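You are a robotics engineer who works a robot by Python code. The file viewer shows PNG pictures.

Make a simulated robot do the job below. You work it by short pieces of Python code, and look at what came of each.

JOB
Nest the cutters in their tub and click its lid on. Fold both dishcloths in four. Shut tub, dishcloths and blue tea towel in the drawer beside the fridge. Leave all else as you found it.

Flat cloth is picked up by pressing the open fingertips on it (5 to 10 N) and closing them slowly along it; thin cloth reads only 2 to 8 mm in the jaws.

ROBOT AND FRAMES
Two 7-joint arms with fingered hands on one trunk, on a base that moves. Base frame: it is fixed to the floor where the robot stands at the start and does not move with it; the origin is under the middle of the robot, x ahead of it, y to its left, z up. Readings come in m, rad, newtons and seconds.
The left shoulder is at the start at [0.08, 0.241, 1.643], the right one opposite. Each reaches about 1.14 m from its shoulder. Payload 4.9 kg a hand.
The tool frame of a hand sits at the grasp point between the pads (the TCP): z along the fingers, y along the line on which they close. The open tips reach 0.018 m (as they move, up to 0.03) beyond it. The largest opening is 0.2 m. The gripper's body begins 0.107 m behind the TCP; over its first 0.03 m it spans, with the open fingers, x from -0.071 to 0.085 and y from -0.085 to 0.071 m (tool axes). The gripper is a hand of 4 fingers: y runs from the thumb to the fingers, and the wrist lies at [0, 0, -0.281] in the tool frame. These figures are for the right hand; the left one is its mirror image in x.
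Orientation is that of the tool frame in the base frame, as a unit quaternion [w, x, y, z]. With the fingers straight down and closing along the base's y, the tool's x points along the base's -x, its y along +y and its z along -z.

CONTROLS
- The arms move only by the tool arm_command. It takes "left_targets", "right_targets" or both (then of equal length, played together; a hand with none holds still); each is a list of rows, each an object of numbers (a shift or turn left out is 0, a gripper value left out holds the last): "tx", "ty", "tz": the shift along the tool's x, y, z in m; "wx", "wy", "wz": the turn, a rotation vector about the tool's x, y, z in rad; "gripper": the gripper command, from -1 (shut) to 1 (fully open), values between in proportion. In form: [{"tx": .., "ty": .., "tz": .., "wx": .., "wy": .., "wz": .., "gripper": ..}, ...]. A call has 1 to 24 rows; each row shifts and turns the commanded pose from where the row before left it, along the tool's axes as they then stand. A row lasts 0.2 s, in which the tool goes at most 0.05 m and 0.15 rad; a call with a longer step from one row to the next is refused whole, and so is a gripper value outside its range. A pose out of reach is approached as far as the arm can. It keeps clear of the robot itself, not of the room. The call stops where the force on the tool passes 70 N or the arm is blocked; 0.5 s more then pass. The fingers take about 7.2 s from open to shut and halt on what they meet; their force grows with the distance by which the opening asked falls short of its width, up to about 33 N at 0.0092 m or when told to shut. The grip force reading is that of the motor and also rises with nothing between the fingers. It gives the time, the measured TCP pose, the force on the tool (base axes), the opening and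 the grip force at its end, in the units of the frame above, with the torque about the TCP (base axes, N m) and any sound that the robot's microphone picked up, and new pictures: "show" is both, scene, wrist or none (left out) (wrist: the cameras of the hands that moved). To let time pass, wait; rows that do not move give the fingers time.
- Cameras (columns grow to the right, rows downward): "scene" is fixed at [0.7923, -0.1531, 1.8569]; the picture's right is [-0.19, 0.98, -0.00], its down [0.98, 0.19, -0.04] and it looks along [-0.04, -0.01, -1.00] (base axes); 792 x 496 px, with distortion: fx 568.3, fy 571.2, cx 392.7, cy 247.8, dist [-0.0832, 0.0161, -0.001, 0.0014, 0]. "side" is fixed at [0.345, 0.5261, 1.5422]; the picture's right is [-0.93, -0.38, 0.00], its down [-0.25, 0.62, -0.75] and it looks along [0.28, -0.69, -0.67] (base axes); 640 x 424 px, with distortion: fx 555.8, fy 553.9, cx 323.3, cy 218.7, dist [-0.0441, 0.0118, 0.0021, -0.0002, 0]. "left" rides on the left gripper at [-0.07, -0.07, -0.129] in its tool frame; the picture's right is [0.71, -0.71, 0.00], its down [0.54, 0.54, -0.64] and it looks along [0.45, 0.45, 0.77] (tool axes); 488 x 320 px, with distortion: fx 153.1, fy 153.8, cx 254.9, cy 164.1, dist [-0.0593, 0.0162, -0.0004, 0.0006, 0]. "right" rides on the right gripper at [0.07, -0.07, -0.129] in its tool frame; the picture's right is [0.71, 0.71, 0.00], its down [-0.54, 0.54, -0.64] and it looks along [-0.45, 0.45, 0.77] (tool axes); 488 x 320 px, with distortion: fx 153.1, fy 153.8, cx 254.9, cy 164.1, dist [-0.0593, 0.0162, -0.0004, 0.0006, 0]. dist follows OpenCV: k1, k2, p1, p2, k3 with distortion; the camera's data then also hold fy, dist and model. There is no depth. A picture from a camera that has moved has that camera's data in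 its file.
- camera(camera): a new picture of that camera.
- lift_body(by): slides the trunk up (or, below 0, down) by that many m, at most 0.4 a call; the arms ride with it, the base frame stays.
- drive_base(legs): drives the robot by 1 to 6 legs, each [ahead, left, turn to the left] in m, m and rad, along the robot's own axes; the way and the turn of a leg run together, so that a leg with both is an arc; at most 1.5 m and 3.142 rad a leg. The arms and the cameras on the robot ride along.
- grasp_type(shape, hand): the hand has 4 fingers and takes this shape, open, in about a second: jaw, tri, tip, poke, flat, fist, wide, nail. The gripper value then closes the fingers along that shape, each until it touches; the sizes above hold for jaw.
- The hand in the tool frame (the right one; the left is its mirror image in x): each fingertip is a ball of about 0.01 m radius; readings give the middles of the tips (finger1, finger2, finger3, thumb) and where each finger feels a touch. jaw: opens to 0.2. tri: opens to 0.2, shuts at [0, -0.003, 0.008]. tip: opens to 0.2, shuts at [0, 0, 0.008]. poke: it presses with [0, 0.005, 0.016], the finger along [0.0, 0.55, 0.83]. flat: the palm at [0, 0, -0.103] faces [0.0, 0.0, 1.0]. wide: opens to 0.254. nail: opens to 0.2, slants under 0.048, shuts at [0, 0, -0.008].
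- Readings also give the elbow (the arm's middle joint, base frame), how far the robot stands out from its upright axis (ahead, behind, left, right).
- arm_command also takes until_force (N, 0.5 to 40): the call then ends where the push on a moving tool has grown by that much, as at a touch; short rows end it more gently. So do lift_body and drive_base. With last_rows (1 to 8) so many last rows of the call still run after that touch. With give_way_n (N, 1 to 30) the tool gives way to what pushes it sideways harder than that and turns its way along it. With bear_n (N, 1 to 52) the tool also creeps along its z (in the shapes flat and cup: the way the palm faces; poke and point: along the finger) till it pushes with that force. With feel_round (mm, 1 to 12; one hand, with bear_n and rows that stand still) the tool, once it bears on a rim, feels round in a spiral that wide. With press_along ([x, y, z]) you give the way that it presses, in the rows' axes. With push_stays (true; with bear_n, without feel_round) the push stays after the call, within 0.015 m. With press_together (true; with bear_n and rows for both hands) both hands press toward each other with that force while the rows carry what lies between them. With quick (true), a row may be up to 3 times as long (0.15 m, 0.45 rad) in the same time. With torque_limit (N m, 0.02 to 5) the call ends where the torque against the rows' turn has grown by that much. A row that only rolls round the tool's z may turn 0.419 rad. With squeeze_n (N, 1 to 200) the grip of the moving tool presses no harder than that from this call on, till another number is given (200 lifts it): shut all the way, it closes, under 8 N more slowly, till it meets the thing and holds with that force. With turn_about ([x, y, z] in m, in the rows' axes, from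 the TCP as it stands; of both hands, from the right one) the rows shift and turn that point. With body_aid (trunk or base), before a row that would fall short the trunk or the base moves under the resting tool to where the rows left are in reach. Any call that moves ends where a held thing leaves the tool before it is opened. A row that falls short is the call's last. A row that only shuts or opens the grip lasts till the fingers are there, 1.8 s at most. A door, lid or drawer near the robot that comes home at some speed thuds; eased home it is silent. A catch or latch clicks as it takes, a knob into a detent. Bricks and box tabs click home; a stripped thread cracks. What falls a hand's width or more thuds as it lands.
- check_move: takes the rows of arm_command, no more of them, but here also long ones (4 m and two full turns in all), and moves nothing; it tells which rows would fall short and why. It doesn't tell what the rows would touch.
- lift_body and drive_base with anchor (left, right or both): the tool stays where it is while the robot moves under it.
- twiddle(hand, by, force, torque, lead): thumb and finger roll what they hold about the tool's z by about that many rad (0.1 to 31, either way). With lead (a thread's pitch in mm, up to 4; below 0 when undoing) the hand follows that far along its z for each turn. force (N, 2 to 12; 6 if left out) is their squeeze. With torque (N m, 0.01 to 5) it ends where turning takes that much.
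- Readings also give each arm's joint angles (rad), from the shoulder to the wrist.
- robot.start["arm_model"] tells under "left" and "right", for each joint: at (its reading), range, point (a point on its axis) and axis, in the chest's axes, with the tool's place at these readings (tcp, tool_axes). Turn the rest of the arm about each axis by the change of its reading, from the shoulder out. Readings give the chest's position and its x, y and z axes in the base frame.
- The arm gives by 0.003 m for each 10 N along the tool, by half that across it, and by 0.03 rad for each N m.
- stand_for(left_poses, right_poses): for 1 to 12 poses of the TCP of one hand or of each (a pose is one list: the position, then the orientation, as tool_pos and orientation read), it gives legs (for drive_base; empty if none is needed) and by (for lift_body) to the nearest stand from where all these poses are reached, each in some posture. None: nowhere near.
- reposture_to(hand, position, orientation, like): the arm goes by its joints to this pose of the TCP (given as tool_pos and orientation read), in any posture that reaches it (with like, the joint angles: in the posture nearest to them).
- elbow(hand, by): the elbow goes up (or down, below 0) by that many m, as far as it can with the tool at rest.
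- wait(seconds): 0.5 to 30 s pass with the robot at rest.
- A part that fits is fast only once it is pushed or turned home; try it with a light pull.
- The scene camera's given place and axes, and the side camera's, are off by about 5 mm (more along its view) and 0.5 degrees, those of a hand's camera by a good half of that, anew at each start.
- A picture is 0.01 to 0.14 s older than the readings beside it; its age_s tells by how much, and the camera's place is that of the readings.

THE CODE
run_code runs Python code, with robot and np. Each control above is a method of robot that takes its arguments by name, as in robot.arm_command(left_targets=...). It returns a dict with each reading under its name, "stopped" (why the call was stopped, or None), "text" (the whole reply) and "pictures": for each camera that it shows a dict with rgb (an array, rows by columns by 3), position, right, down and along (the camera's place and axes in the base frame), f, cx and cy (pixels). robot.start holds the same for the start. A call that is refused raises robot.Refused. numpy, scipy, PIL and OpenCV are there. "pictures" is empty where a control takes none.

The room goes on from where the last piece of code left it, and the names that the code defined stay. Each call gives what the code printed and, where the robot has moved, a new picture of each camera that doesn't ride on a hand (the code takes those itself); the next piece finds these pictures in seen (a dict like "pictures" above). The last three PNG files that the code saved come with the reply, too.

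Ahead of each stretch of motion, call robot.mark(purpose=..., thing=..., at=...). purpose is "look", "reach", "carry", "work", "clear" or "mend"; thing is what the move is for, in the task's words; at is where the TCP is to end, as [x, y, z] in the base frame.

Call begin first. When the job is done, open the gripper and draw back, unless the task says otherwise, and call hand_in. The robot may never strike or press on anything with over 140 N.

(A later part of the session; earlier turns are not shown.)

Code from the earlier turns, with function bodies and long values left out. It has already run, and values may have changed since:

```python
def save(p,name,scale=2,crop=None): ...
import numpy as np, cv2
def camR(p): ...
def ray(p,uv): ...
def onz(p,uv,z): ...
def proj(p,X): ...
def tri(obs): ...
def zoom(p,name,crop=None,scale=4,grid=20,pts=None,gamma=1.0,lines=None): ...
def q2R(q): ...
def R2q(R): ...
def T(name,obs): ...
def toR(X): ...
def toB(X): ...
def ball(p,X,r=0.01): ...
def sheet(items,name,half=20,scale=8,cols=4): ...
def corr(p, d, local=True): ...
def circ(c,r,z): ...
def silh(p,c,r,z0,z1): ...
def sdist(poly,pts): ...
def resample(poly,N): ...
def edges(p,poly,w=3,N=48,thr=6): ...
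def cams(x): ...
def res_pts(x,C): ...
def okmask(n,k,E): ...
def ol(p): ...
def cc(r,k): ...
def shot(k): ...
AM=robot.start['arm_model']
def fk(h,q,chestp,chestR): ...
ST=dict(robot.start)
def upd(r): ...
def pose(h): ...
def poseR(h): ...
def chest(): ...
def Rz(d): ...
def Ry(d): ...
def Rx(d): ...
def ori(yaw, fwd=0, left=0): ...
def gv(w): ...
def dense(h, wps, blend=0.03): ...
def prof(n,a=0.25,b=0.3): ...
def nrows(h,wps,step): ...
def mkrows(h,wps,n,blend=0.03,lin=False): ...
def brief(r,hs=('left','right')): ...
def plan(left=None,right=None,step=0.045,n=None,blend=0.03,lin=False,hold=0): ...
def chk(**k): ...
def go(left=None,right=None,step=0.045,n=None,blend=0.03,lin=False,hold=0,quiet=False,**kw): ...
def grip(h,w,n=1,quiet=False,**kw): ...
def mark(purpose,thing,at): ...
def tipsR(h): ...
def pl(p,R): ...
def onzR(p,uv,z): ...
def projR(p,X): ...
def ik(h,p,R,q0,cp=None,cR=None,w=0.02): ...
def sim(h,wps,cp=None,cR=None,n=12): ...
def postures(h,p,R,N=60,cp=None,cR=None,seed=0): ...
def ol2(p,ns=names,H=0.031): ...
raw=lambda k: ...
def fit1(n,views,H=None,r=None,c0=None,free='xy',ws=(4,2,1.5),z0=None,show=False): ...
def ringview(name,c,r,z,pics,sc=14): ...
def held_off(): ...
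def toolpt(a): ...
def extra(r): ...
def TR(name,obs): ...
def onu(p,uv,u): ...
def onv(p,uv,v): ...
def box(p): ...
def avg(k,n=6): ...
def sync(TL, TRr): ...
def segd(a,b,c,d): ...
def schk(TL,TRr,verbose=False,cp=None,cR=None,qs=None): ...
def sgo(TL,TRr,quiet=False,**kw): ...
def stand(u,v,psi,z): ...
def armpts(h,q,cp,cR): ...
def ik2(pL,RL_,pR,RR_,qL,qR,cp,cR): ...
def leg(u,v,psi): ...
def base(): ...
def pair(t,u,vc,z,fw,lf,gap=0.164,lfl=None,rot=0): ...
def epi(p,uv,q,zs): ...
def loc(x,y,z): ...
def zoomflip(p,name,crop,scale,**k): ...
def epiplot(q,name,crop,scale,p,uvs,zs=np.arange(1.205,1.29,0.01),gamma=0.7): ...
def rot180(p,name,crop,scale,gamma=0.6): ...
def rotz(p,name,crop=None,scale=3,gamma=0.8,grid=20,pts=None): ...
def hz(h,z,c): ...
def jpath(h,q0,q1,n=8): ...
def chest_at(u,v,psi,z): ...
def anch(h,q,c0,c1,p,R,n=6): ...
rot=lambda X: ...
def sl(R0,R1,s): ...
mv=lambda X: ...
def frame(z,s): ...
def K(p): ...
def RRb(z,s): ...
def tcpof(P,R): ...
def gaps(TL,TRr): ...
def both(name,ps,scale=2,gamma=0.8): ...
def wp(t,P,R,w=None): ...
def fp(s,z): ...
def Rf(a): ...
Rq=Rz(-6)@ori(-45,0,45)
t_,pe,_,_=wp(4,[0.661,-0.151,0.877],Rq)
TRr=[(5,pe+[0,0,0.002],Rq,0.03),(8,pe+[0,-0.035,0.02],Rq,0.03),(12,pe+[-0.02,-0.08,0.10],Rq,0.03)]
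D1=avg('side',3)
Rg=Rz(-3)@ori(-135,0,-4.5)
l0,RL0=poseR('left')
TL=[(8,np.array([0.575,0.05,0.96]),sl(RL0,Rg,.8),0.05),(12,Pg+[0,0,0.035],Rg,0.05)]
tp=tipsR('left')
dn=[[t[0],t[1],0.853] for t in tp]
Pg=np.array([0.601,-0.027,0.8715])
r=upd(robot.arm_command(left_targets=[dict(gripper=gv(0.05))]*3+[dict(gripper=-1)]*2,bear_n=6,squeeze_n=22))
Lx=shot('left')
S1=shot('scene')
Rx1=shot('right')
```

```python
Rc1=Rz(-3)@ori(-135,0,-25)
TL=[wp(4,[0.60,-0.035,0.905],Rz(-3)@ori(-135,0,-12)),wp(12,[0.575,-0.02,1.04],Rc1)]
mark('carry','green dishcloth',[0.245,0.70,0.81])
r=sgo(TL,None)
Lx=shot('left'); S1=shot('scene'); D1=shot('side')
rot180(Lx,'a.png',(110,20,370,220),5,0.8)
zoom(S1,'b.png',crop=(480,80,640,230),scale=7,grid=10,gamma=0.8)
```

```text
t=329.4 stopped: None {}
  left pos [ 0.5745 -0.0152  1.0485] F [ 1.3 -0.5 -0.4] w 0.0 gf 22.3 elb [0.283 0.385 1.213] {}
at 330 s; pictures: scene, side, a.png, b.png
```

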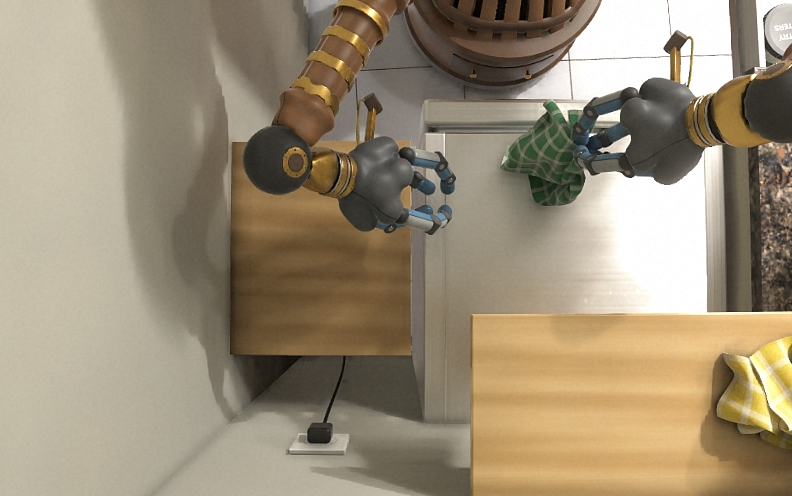

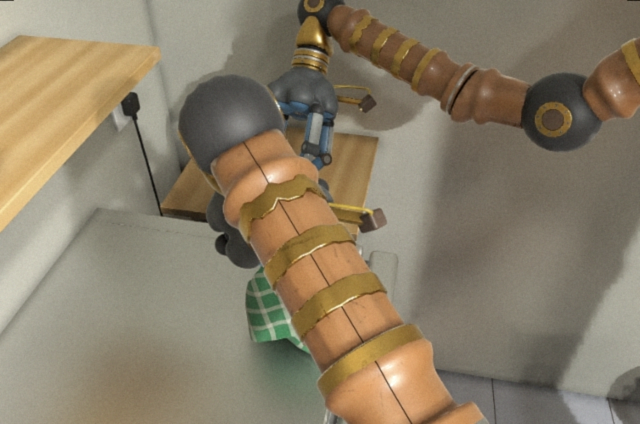

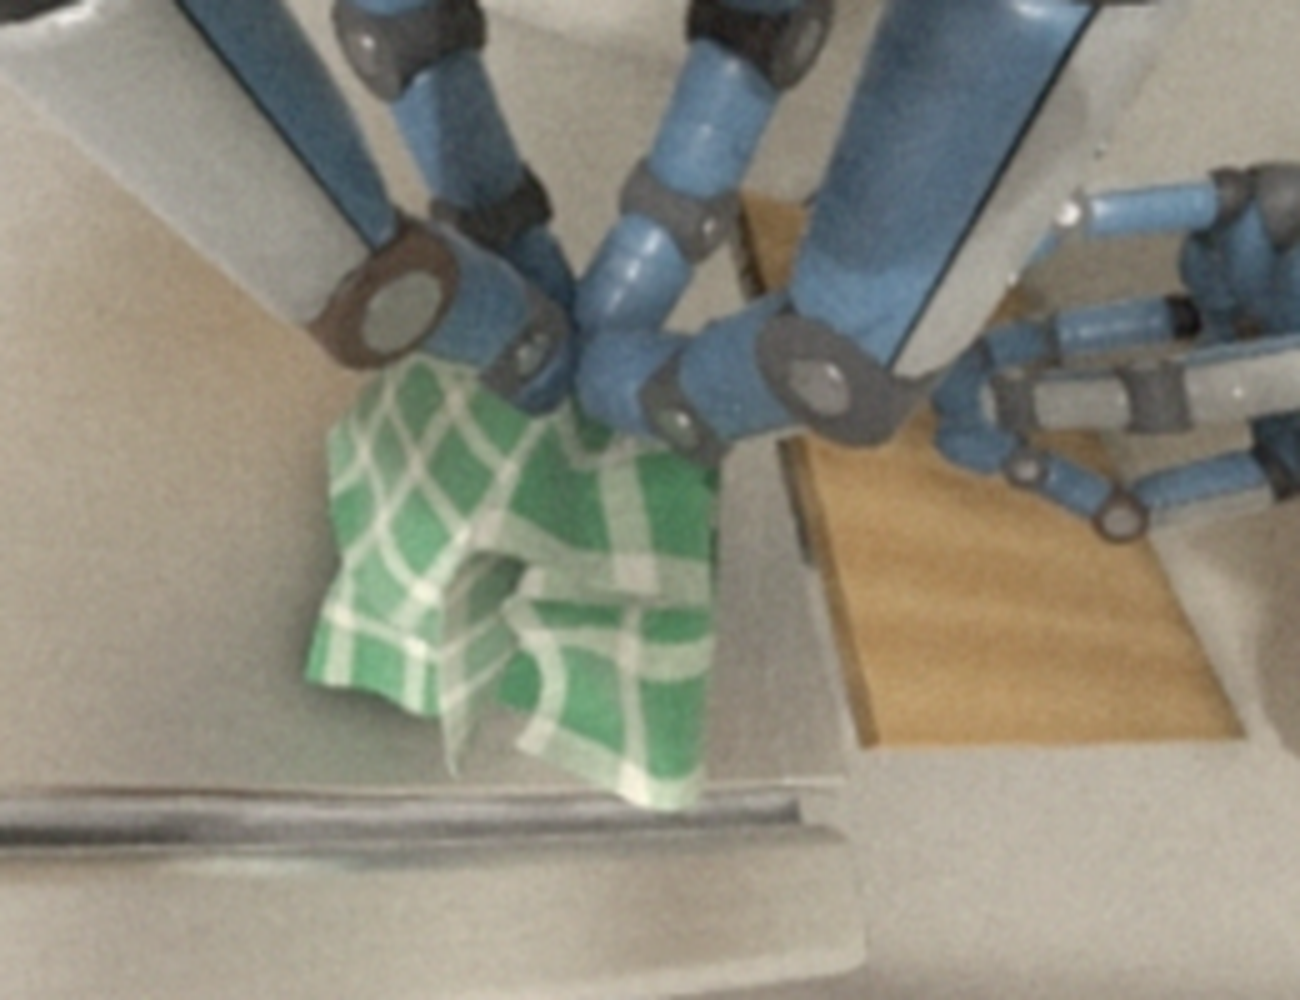

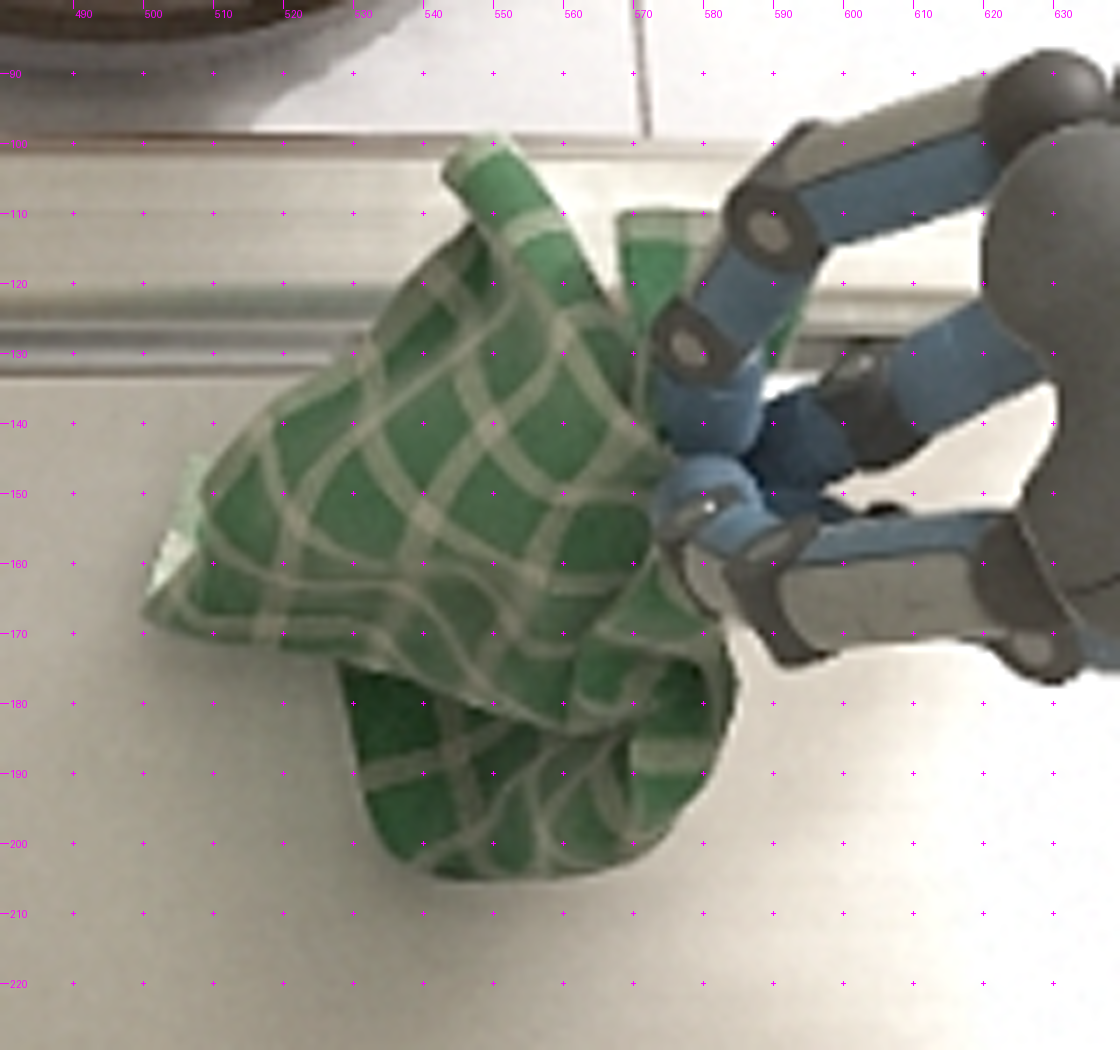

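```python
import inspect
ps=avg('scene',3); pd=avg('side',3); pl=avg('left',3); pr=avg('right',3)
zoom(pd,'side.png',(0,0,640,424),2)
both('w.png',[pl,pr],2)
zoom(ps,'sc.png',(350,0,792,496),2)
print(poseR('left'),poseR('right'))
```

```text
(array([ 0.5745, -0.0152,  1.0485]), array([[ 0.7399,  0.6723, -0.0222],
       [ 0.6022, -0.6768, -0.4235],
       [-0.2997,  0.3   , -0.9056]])) (array([ 0.6398, -0.2391,  0.9844]), array([[-0.6505,  0.7555,  0.0774],
       [ 0.5712,  0.4196,  0.7054],
       [ 0.5005,  0.5031, -0.7045]]))
at 330 s; pictures: side.png, w.png, sc.png
```

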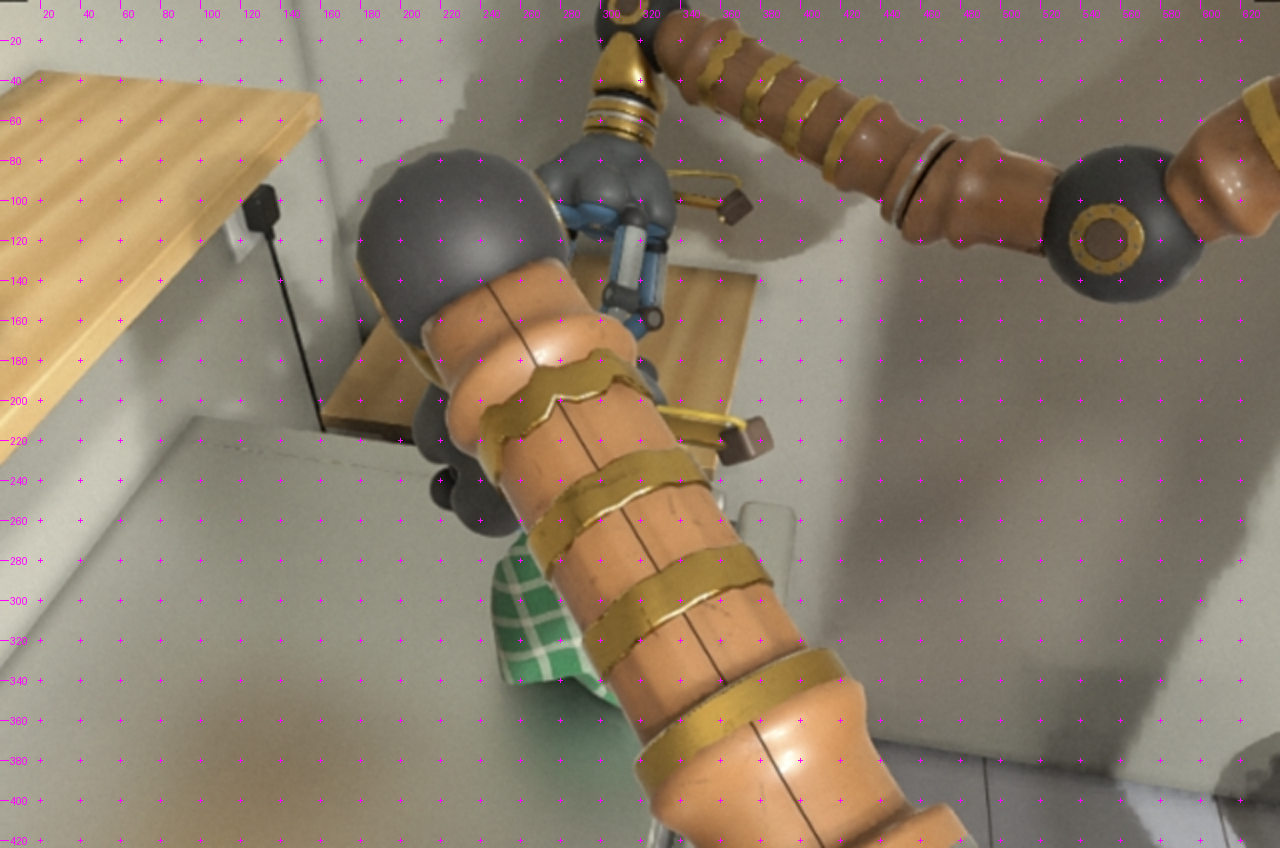

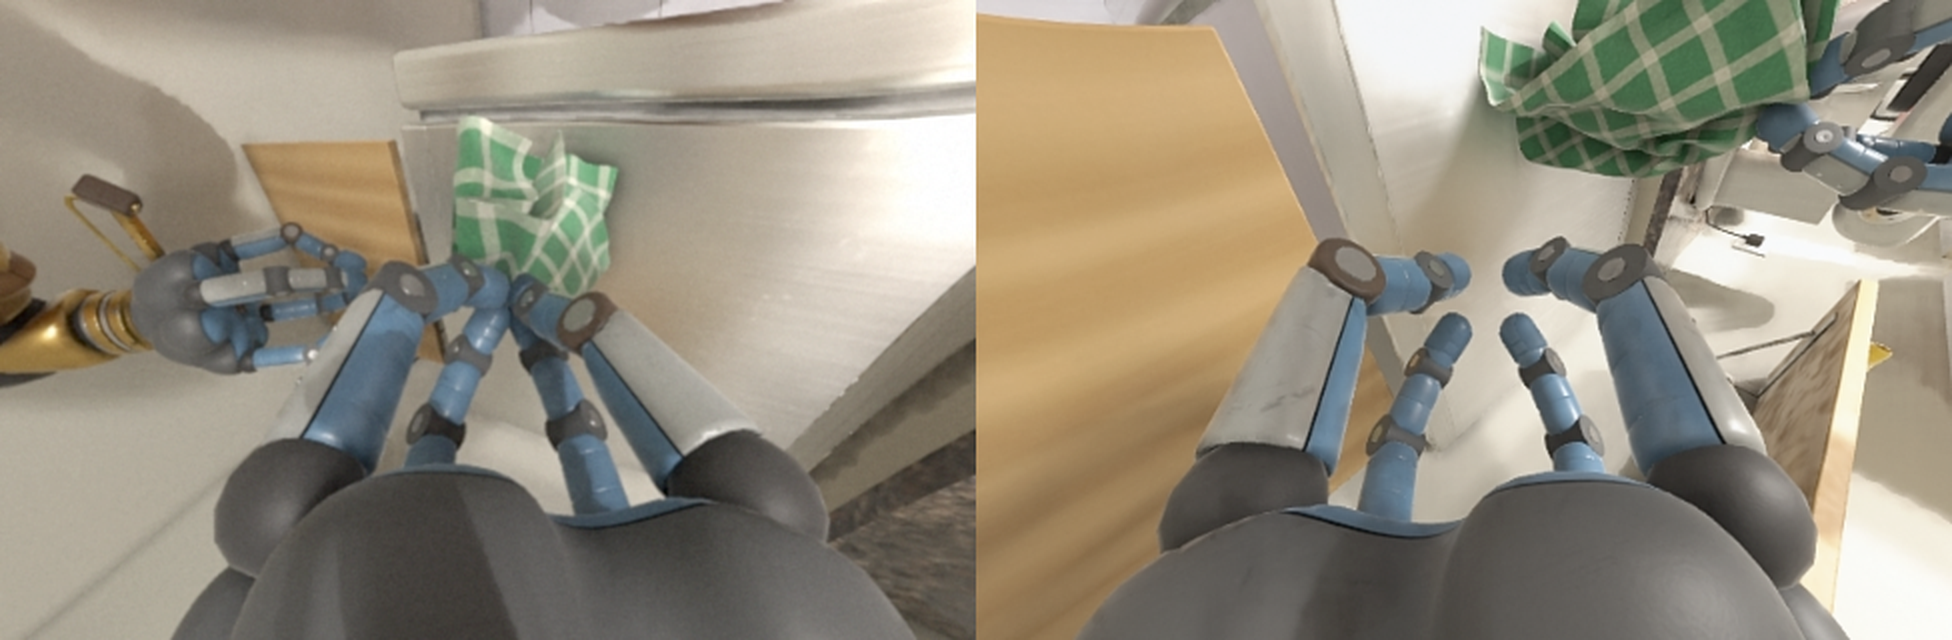

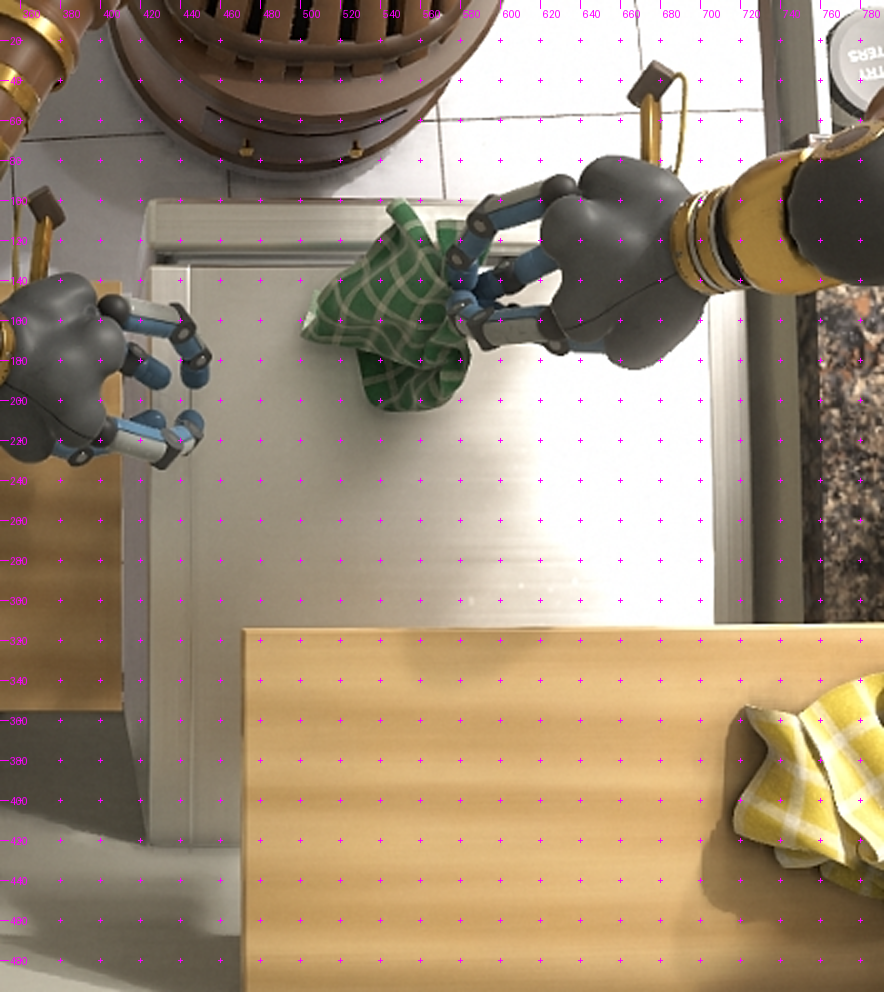

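```python
pr=avg('right',8); pl=avg('left',8); ps=avg('scene',6)
zoom(pr,'r.png',(230,0,488,130),6,grid=20,gamma=0.8)
zoom(pl,'l.png',(200,40,340,170),8,grid=20,gamma=0.8)
zoom(ps,'sc.png',(485,85,625,220),8,grid=20,gamma=0.7)
```

```text
at 330 s; pictures: r.png, l.png, sc.png
```

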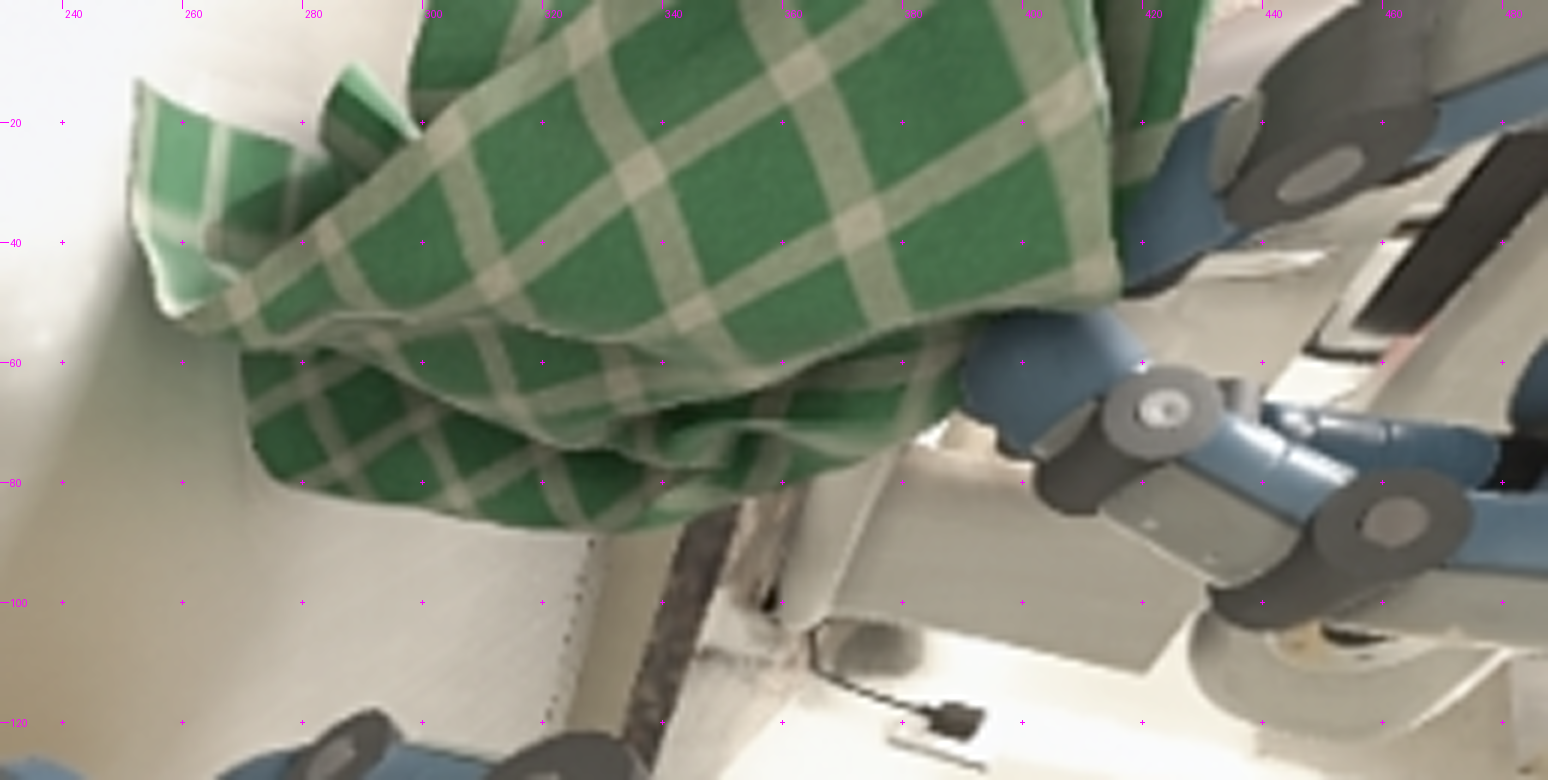

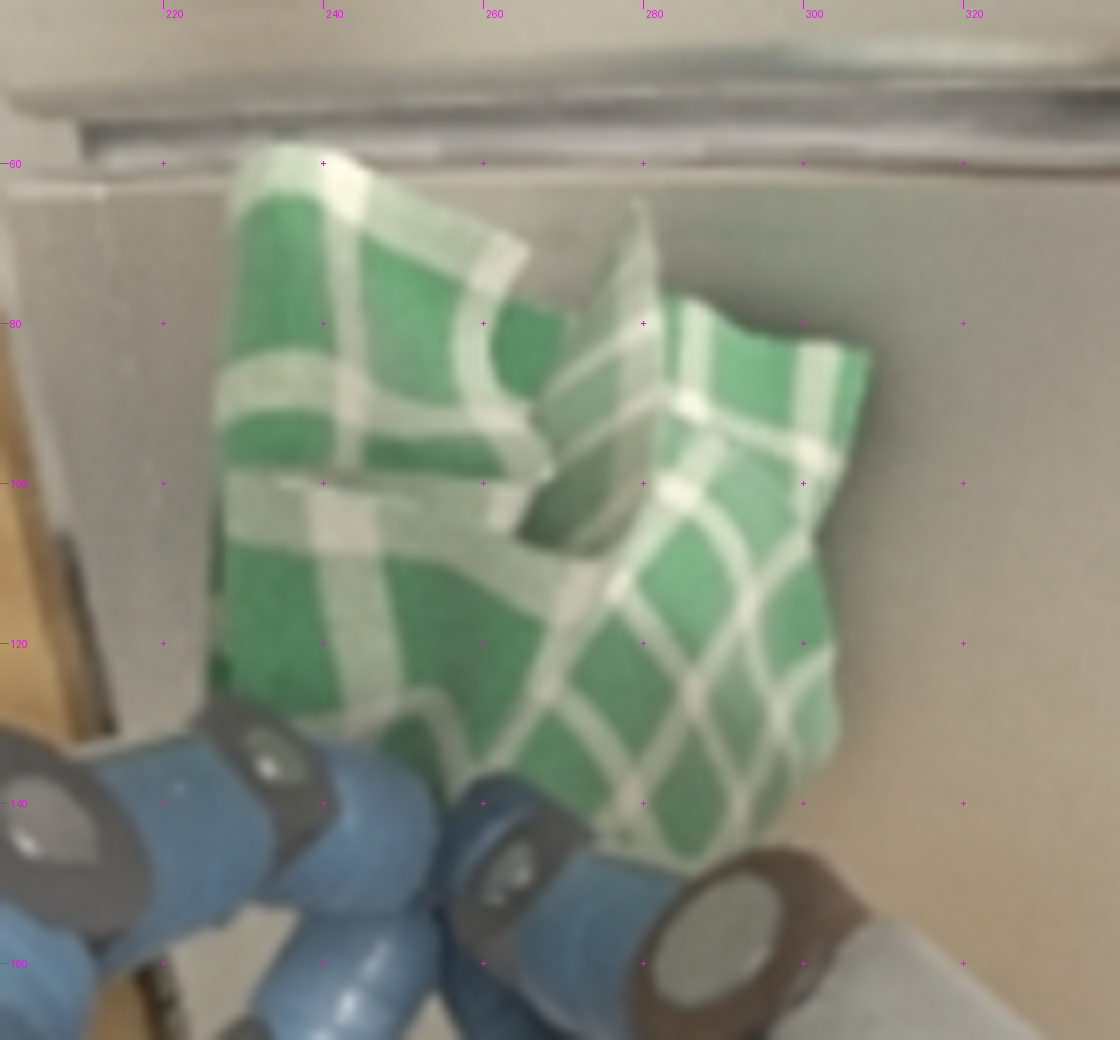

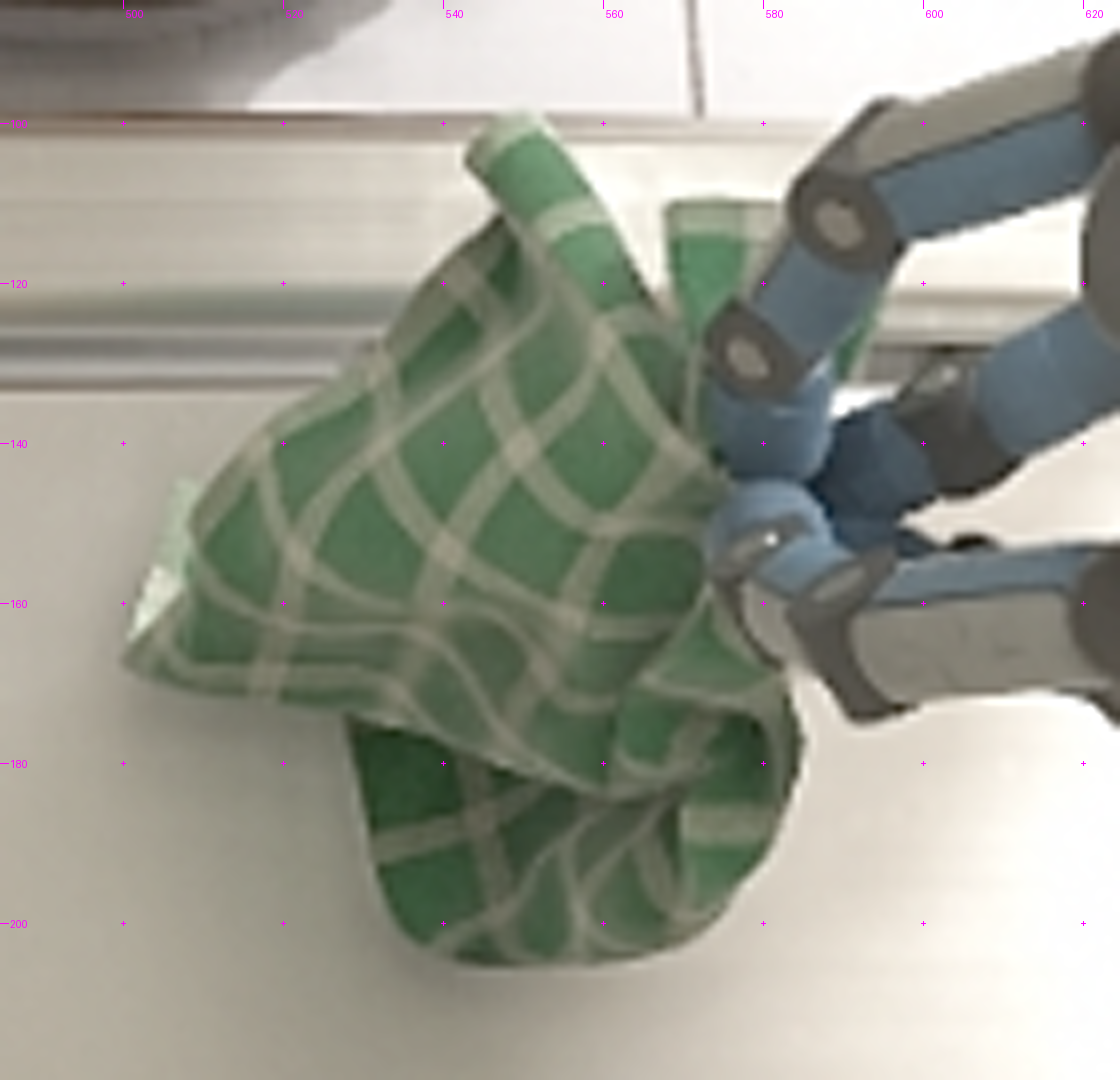

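```python
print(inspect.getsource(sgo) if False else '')
Rd1=ori(-135,0,-18)
TL=[(4,np.array([0.44,0.12,1.07]),Rz(-2)@ori(-135,0,-23),None),
    (9,np.array([0.30,0.30,1.075]),ori(-135,0,-21),None),
    (13,np.array([0.25,0.46,1.05]),ori(-135,0,-19),None),
    (17,np.array([0.245,0.565,0.99]),Rd1,None)]
print(schk(TL,None,True))
print(ST.keys())
```

```text
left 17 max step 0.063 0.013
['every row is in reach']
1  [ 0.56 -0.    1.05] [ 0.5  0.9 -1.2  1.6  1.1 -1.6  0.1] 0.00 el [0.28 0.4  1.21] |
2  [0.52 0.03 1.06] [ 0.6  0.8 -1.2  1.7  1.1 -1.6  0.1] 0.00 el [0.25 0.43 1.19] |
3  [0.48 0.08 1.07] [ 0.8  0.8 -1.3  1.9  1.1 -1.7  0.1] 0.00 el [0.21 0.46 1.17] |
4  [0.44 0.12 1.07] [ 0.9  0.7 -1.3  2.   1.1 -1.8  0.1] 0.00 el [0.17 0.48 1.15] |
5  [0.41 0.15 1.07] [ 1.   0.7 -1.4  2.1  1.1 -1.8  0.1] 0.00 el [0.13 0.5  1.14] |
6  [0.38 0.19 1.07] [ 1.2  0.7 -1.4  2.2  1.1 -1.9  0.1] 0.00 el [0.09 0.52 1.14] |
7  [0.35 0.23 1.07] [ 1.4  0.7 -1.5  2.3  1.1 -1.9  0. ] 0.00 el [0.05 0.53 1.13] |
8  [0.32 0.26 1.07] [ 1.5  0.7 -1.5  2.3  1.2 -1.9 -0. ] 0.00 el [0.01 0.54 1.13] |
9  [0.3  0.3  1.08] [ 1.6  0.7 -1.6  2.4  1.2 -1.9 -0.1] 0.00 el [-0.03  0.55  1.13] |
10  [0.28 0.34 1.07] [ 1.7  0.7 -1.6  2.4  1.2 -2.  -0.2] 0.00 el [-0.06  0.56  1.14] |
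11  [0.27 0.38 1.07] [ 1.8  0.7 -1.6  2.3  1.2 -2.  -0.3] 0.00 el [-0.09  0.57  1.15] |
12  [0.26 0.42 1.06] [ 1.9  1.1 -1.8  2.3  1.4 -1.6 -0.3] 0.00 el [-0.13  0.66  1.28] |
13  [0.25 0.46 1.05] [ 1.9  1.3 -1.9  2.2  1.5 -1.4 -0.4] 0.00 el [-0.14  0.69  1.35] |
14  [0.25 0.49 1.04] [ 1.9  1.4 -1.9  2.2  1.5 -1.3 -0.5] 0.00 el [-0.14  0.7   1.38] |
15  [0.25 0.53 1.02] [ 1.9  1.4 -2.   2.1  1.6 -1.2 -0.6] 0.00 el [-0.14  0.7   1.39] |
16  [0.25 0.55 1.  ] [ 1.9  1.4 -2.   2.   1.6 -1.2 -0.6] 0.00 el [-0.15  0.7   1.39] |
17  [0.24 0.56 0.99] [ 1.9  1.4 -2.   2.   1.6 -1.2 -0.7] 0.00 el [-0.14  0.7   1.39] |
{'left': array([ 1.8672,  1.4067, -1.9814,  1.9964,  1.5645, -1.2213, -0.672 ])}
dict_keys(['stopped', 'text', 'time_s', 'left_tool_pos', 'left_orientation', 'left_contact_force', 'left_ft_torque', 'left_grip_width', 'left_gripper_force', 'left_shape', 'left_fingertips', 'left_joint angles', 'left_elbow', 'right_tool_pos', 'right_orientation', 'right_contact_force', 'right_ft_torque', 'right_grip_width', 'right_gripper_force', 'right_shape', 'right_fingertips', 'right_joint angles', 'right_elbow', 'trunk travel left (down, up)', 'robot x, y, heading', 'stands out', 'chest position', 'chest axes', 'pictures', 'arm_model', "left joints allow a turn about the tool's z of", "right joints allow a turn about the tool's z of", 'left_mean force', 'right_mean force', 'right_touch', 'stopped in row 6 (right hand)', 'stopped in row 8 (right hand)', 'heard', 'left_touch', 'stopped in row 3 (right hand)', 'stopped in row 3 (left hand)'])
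at 330 s; pictures: scene, side
```

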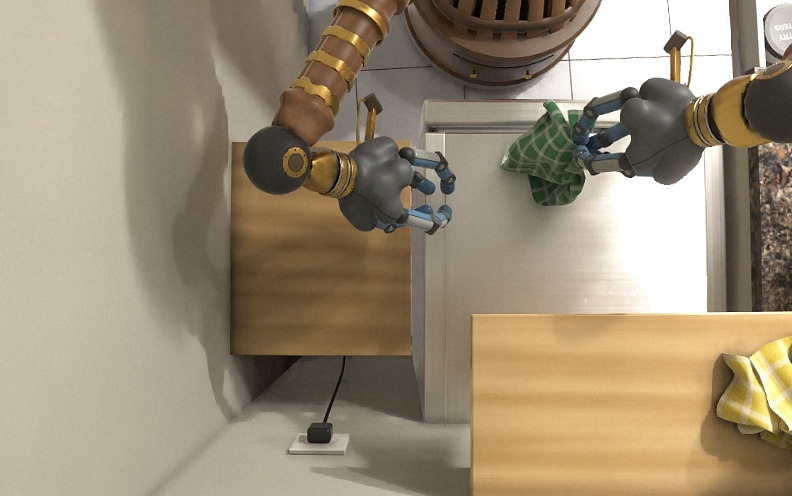

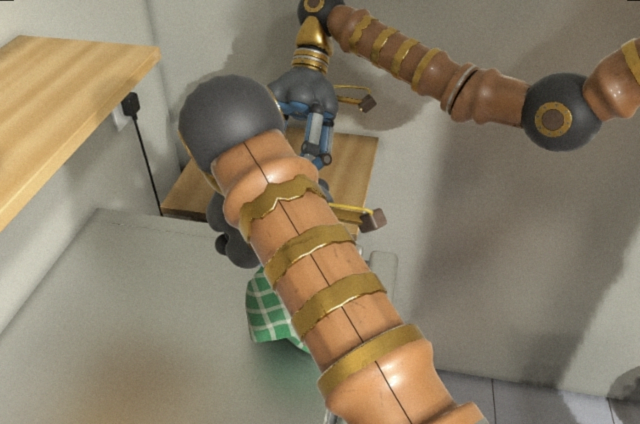

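```python
Rd1=ori(-135,0,-10)
TL=[(5,np.array([0.45,0.11,1.065]),Rz(-2)@ori(-135,0,-19),None),
    (10,np.array([0.315,0.28,1.065]),ori(-135,3,-12),None),
    (15,np.array([0.255,0.45,1.04]),ori(-135,3,-10),None),
    (19,np.array([0.245,0.565,0.99]),Rd1,None)]
print(schk(TL,None,True))
for j in AM['left']['joints'] if 'joints' in AM['left'] else []:
    print(j['range'])
```

```text
left 19 max step 0.047 0.033
['every row is in reach']
1  [ 0.57 -0.01  1.05] [ 0.5  0.9 -1.2  1.6  1.1 -1.6  0.1] 0.00 el [0.28 0.39 1.21] |
2  [0.54 0.02 1.05] [ 0.5  0.9 -1.2  1.7  1.1 -1.6  0.1] 0.00 el [0.27 0.41 1.2 ] |
3  [0.51 0.05 1.06] [ 0.6  0.8 -1.2  1.8  1.1 -1.7  0.1] 0.00 el [0.24 0.43 1.19] |
4  [0.48 0.08 1.06] [ 0.7  0.8 -1.3  1.9  1.1 -1.7  0.1] 0.00 el [0.22 0.46 1.18] |
5  [0.45 0.11 1.06] [ 0.8  0.8 -1.3  2.   1.1 -1.8  0.1] 0.00 el [0.19 0.48 1.17] |
6  [0.42 0.14 1.06] [ 0.9  0.8 -1.4  2.1  1.1 -1.8  0.1] 0.00 el [0.16 0.5  1.16] |
7  [0.39 0.17 1.06] [ 1.1  0.7 -1.4  2.2  1.  -1.9  0.1] 0.00 el [0.12 0.51 1.15] |
8  [0.36 0.21 1.06] [ 1.2  0.7 -1.5  2.3  1.  -1.9  0.1] 0.00 el [0.09 0.53 1.15] |
9  [0.34 0.25 1.06] [ 1.4  0.7 -1.6  2.4  1.  -1.9  0.1] 0.00 el [0.05 0.55 1.15] |
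10  [0.32 0.28 1.06] [ 1.5  0.8 -1.6  2.4  1.  -1.9  0. ] 0.00 el [0.01 0.57 1.15] |
11  [0.3  0.31 1.06] [ 1.6  0.8 -1.7  2.4  1.1 -1.9 -0.1] 0.00 el [-0.03  0.58  1.16] |
12  [0.28 0.35 1.06] [ 1.7  0.8 -1.7  2.4  1.1 -1.9 -0.1] 0.00 el [-0.06  0.59  1.17] |
13  [0.27 0.38 1.05] [ 1.8  0.8 -1.7  2.4  1.1 -1.9 -0.2] 0.00 el [-0.1   0.6   1.18] |
14  [0.26 0.42 1.05] [ 1.9  1.  -1.8  2.4  1.2 -1.7 -0.3] 0.00 el [-0.12  0.63  1.23] |
15  [0.26 0.45 1.04] [ 1.9  1.2 -1.9  2.3  1.2 -1.5 -0.3] 0.00 el [-0.14  0.67  1.31] |
16  [0.25 0.49 1.03] [ 1.9  1.3 -1.9  2.3  1.3 -1.4 -0.3] 0.00 el [-0.14  0.69  1.36] |
17  [0.25 0.52 1.01] [ 1.9  1.4 -2.   2.2  1.3 -1.3 -0.4] 0.00 el [-0.14  0.7   1.38] |
18  [0.25 0.55 1.  ] [ 1.9  1.4 -2.   2.1  1.4 -1.3 -0.5] 0.00 el [-0.14  0.7   1.38] |
19  [0.24 0.56 0.99] [ 1.9  1.4 -2.   2.1  1.4 -1.3 -0.5] 0.00 el [-0.14  0.7   1.38] |
{'left': array([ 1.8662,  1.3913, -1.9753,  2.0855,  1.3778, -1.2685, -0.5255])}
at 330 s; pictures: scene, side
```

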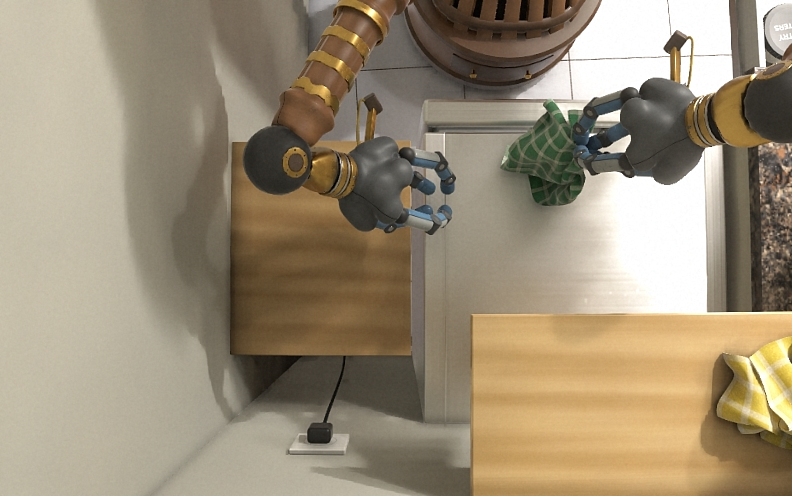

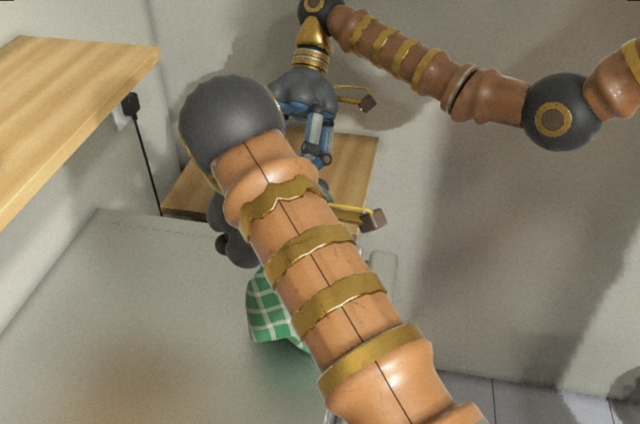

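```python
mark('carry','green dishcloth',[0.245,0.71,0.81])
r=sgo(TL,None)
pl=avg('left',6)
rot180(pl,'l.png',(100,0,420,260),4,gamma=0.7)
print(ST['left_joint angles'],toR(ST['left_elbow']))
```

```text
t=334.3 stopped: None {}
  left pos [0.2454 0.5664 0.9884] F [ 2.  -0.3 -0.4] w 0.0 gf 22.1 elb [-0.127  0.706  1.431] {}
[1.817, 1.503, -2.051, 2.084, 1.438, -1.14, -0.511] [-0.1273  0.706   1.431 ]
at 335 s; pictures: scene, side, l.png
```

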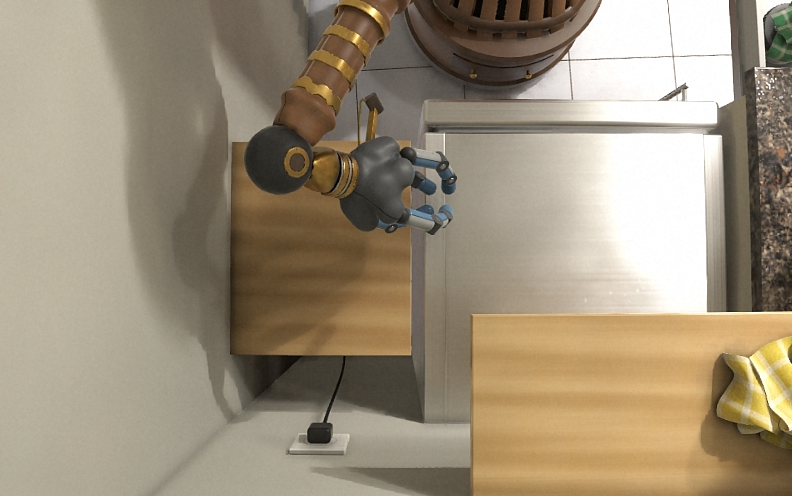

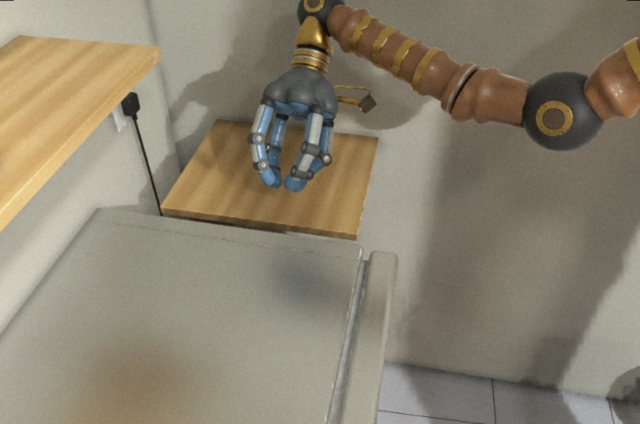

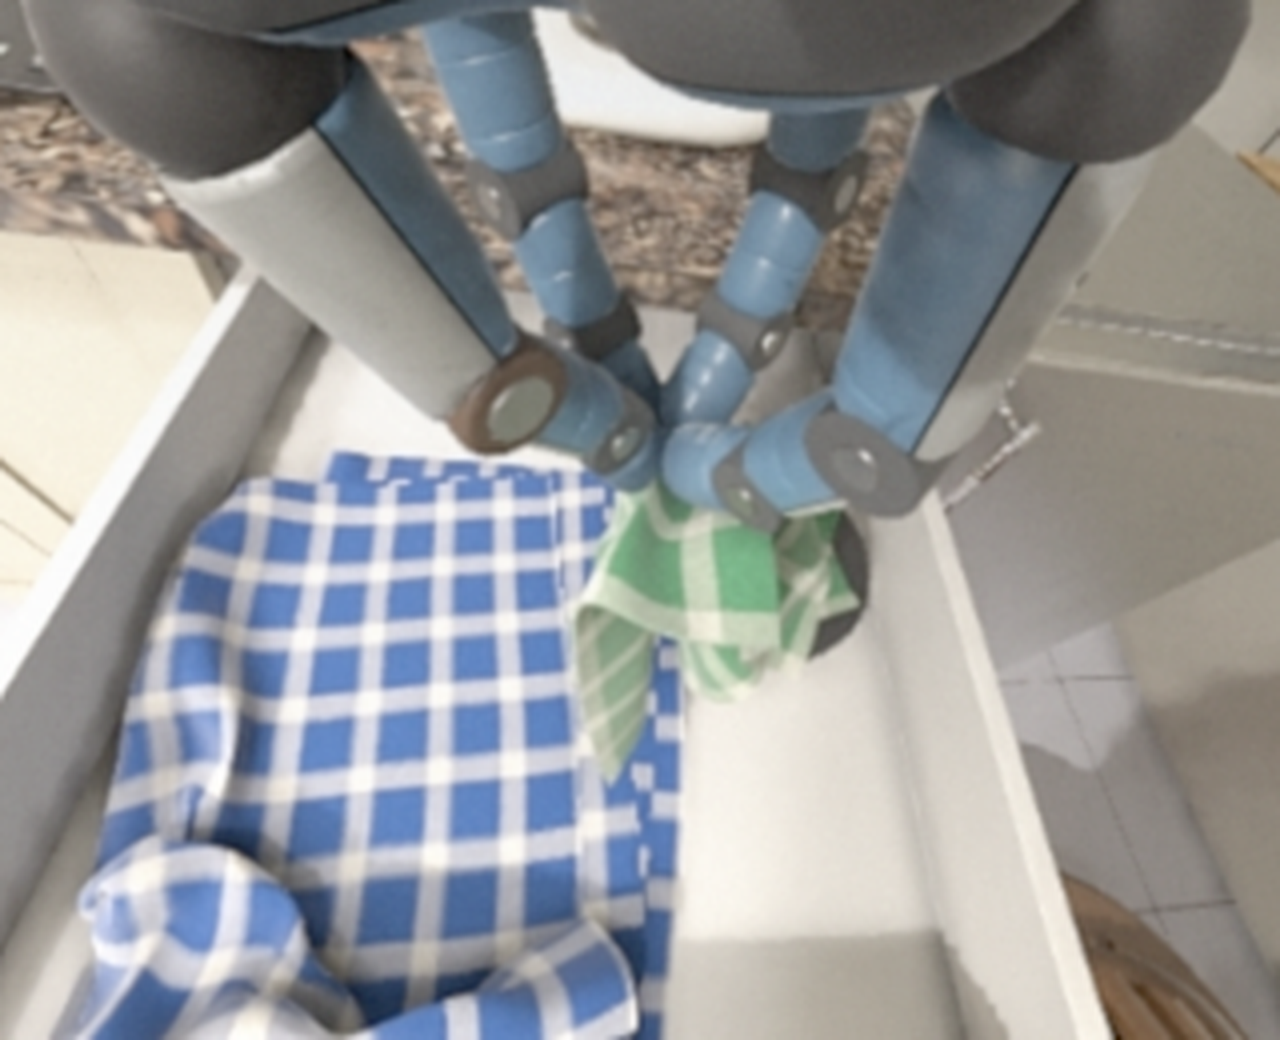

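```python
Rd2=ori(-135,0,-15)
TL=[(3,np.array([0.248,0.585,0.955]),ori(-135,0,-11),None),
    (7,np.array([0.253,0.645,0.895]),ori(-135,0,-13),None),
    (11,np.array([0.257,0.690,0.842]),Rd2,None),
    (14,np.array([0.258,0.710,0.814]),Rd2,None)]
print(schk(TL,None,True))
c=robot.check_move
```

```text
left 14 max step 0.023 0.011
['every row is in reach']
1  [0.25 0.57 0.98] [ 1.8  1.5 -2.1  2.1  1.4 -1.1 -0.5] 0.00 el [-0.12  0.71  1.42] |
2  [0.25 0.58 0.97] [ 1.8  1.5 -2.1  2.   1.4 -1.1 -0.5] 0.00 el [-0.12  0.71  1.42] |
3  [0.25 0.58 0.96] [ 1.8  1.5 -2.1  2.   1.4 -1.1 -0.6] 0.00 el [-0.12  0.71  1.41] |
4  [0.25 0.6  0.94] [ 1.8  1.4 -2.1  1.9  1.4 -1.1 -0.6] 0.00 el [-0.12  0.71  1.4 ] |
5  [0.25 0.61 0.93] [ 1.8  1.4 -2.1  1.9  1.5 -1.1 -0.7] 0.00 el [-0.12  0.71  1.39] |
6  [0.25 0.63 0.91] [ 1.8  1.4 -2.1  1.8  1.5 -1.1 -0.8] 0.00 el [-0.11  0.7   1.38] |
7  [0.25 0.64 0.9 ] [ 1.8  1.4 -2.1  1.7  1.5 -1.1 -0.8] 0.00 el [-0.11  0.7   1.37] |
8  [0.25 0.66 0.88] [ 1.8  1.3 -2.1  1.7  1.5 -1.1 -0.9] 0.00 el [-0.11  0.7   1.36] |
9  [0.26 0.67 0.87] [ 1.8  1.3 -2.1  1.6  1.5 -1.1 -0.9] 0.00 el [-0.1   0.7   1.35] |
10  [0.26 0.68 0.85] [ 1.7  1.3 -2.1  1.5  1.6 -1.1 -1. ] 0.00 el [-0.1   0.69  1.34] |
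11  [0.26 0.69 0.84] [ 1.7  1.3 -2.1  1.5  1.6 -1.1 -1. ] 0.00 el [-0.09  0.69  1.33] |
12  [0.26 0.7  0.83] [ 1.7  1.3 -2.1  1.4  1.6 -1.1 -1.1] 0.00 el [-0.08  0.69  1.32] |
13  [0.26 0.71 0.82] [ 1.7  1.2 -2.1  1.4  1.6 -1.1 -1.1] 0.00 el [-0.08  0.69  1.31] |
14  [0.26 0.71 0.81] [ 1.7  1.2 -2.1  1.4  1.6 -1.1 -1.1] 0.00 el [-0.08  0.69  1.31] |
{'left': array([ 1.7057,  1.2342, -2.088 ,  1.3664,  1.5885, -1.0813, -1.0979])}
at 335 s; pictures: scene, side
```

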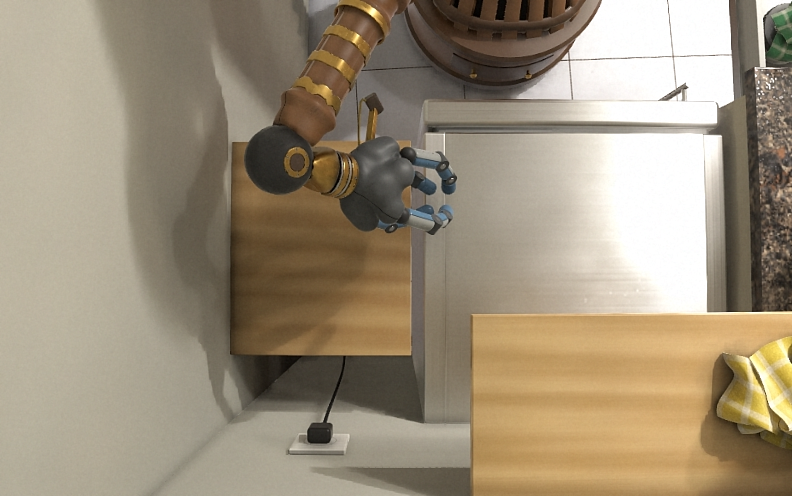

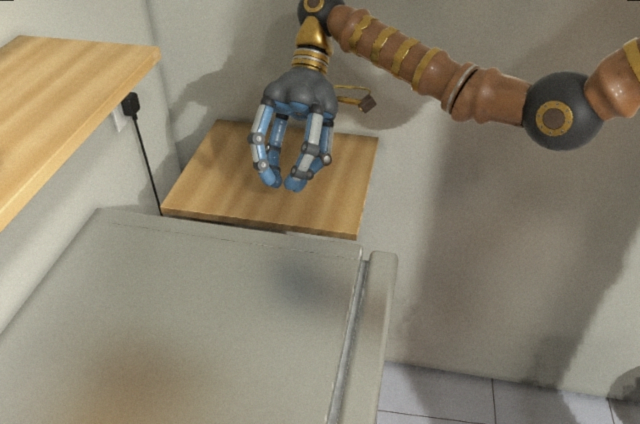

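```python
r=sgo(TL,None)
pl=avg('left',6)
rot180(pl,'l.png',(100,0,440,260),4,gamma=0.7)
```

```text
t=339.3 stopped: None {}
  left pos [0.2579 0.7083 0.8132] F [ 2.3 -0.7  0.3] w 0.0 gf 21.7 elb [-0.073  0.685  1.323] {}
at 339 s; pictures: scene, side, l.png
```

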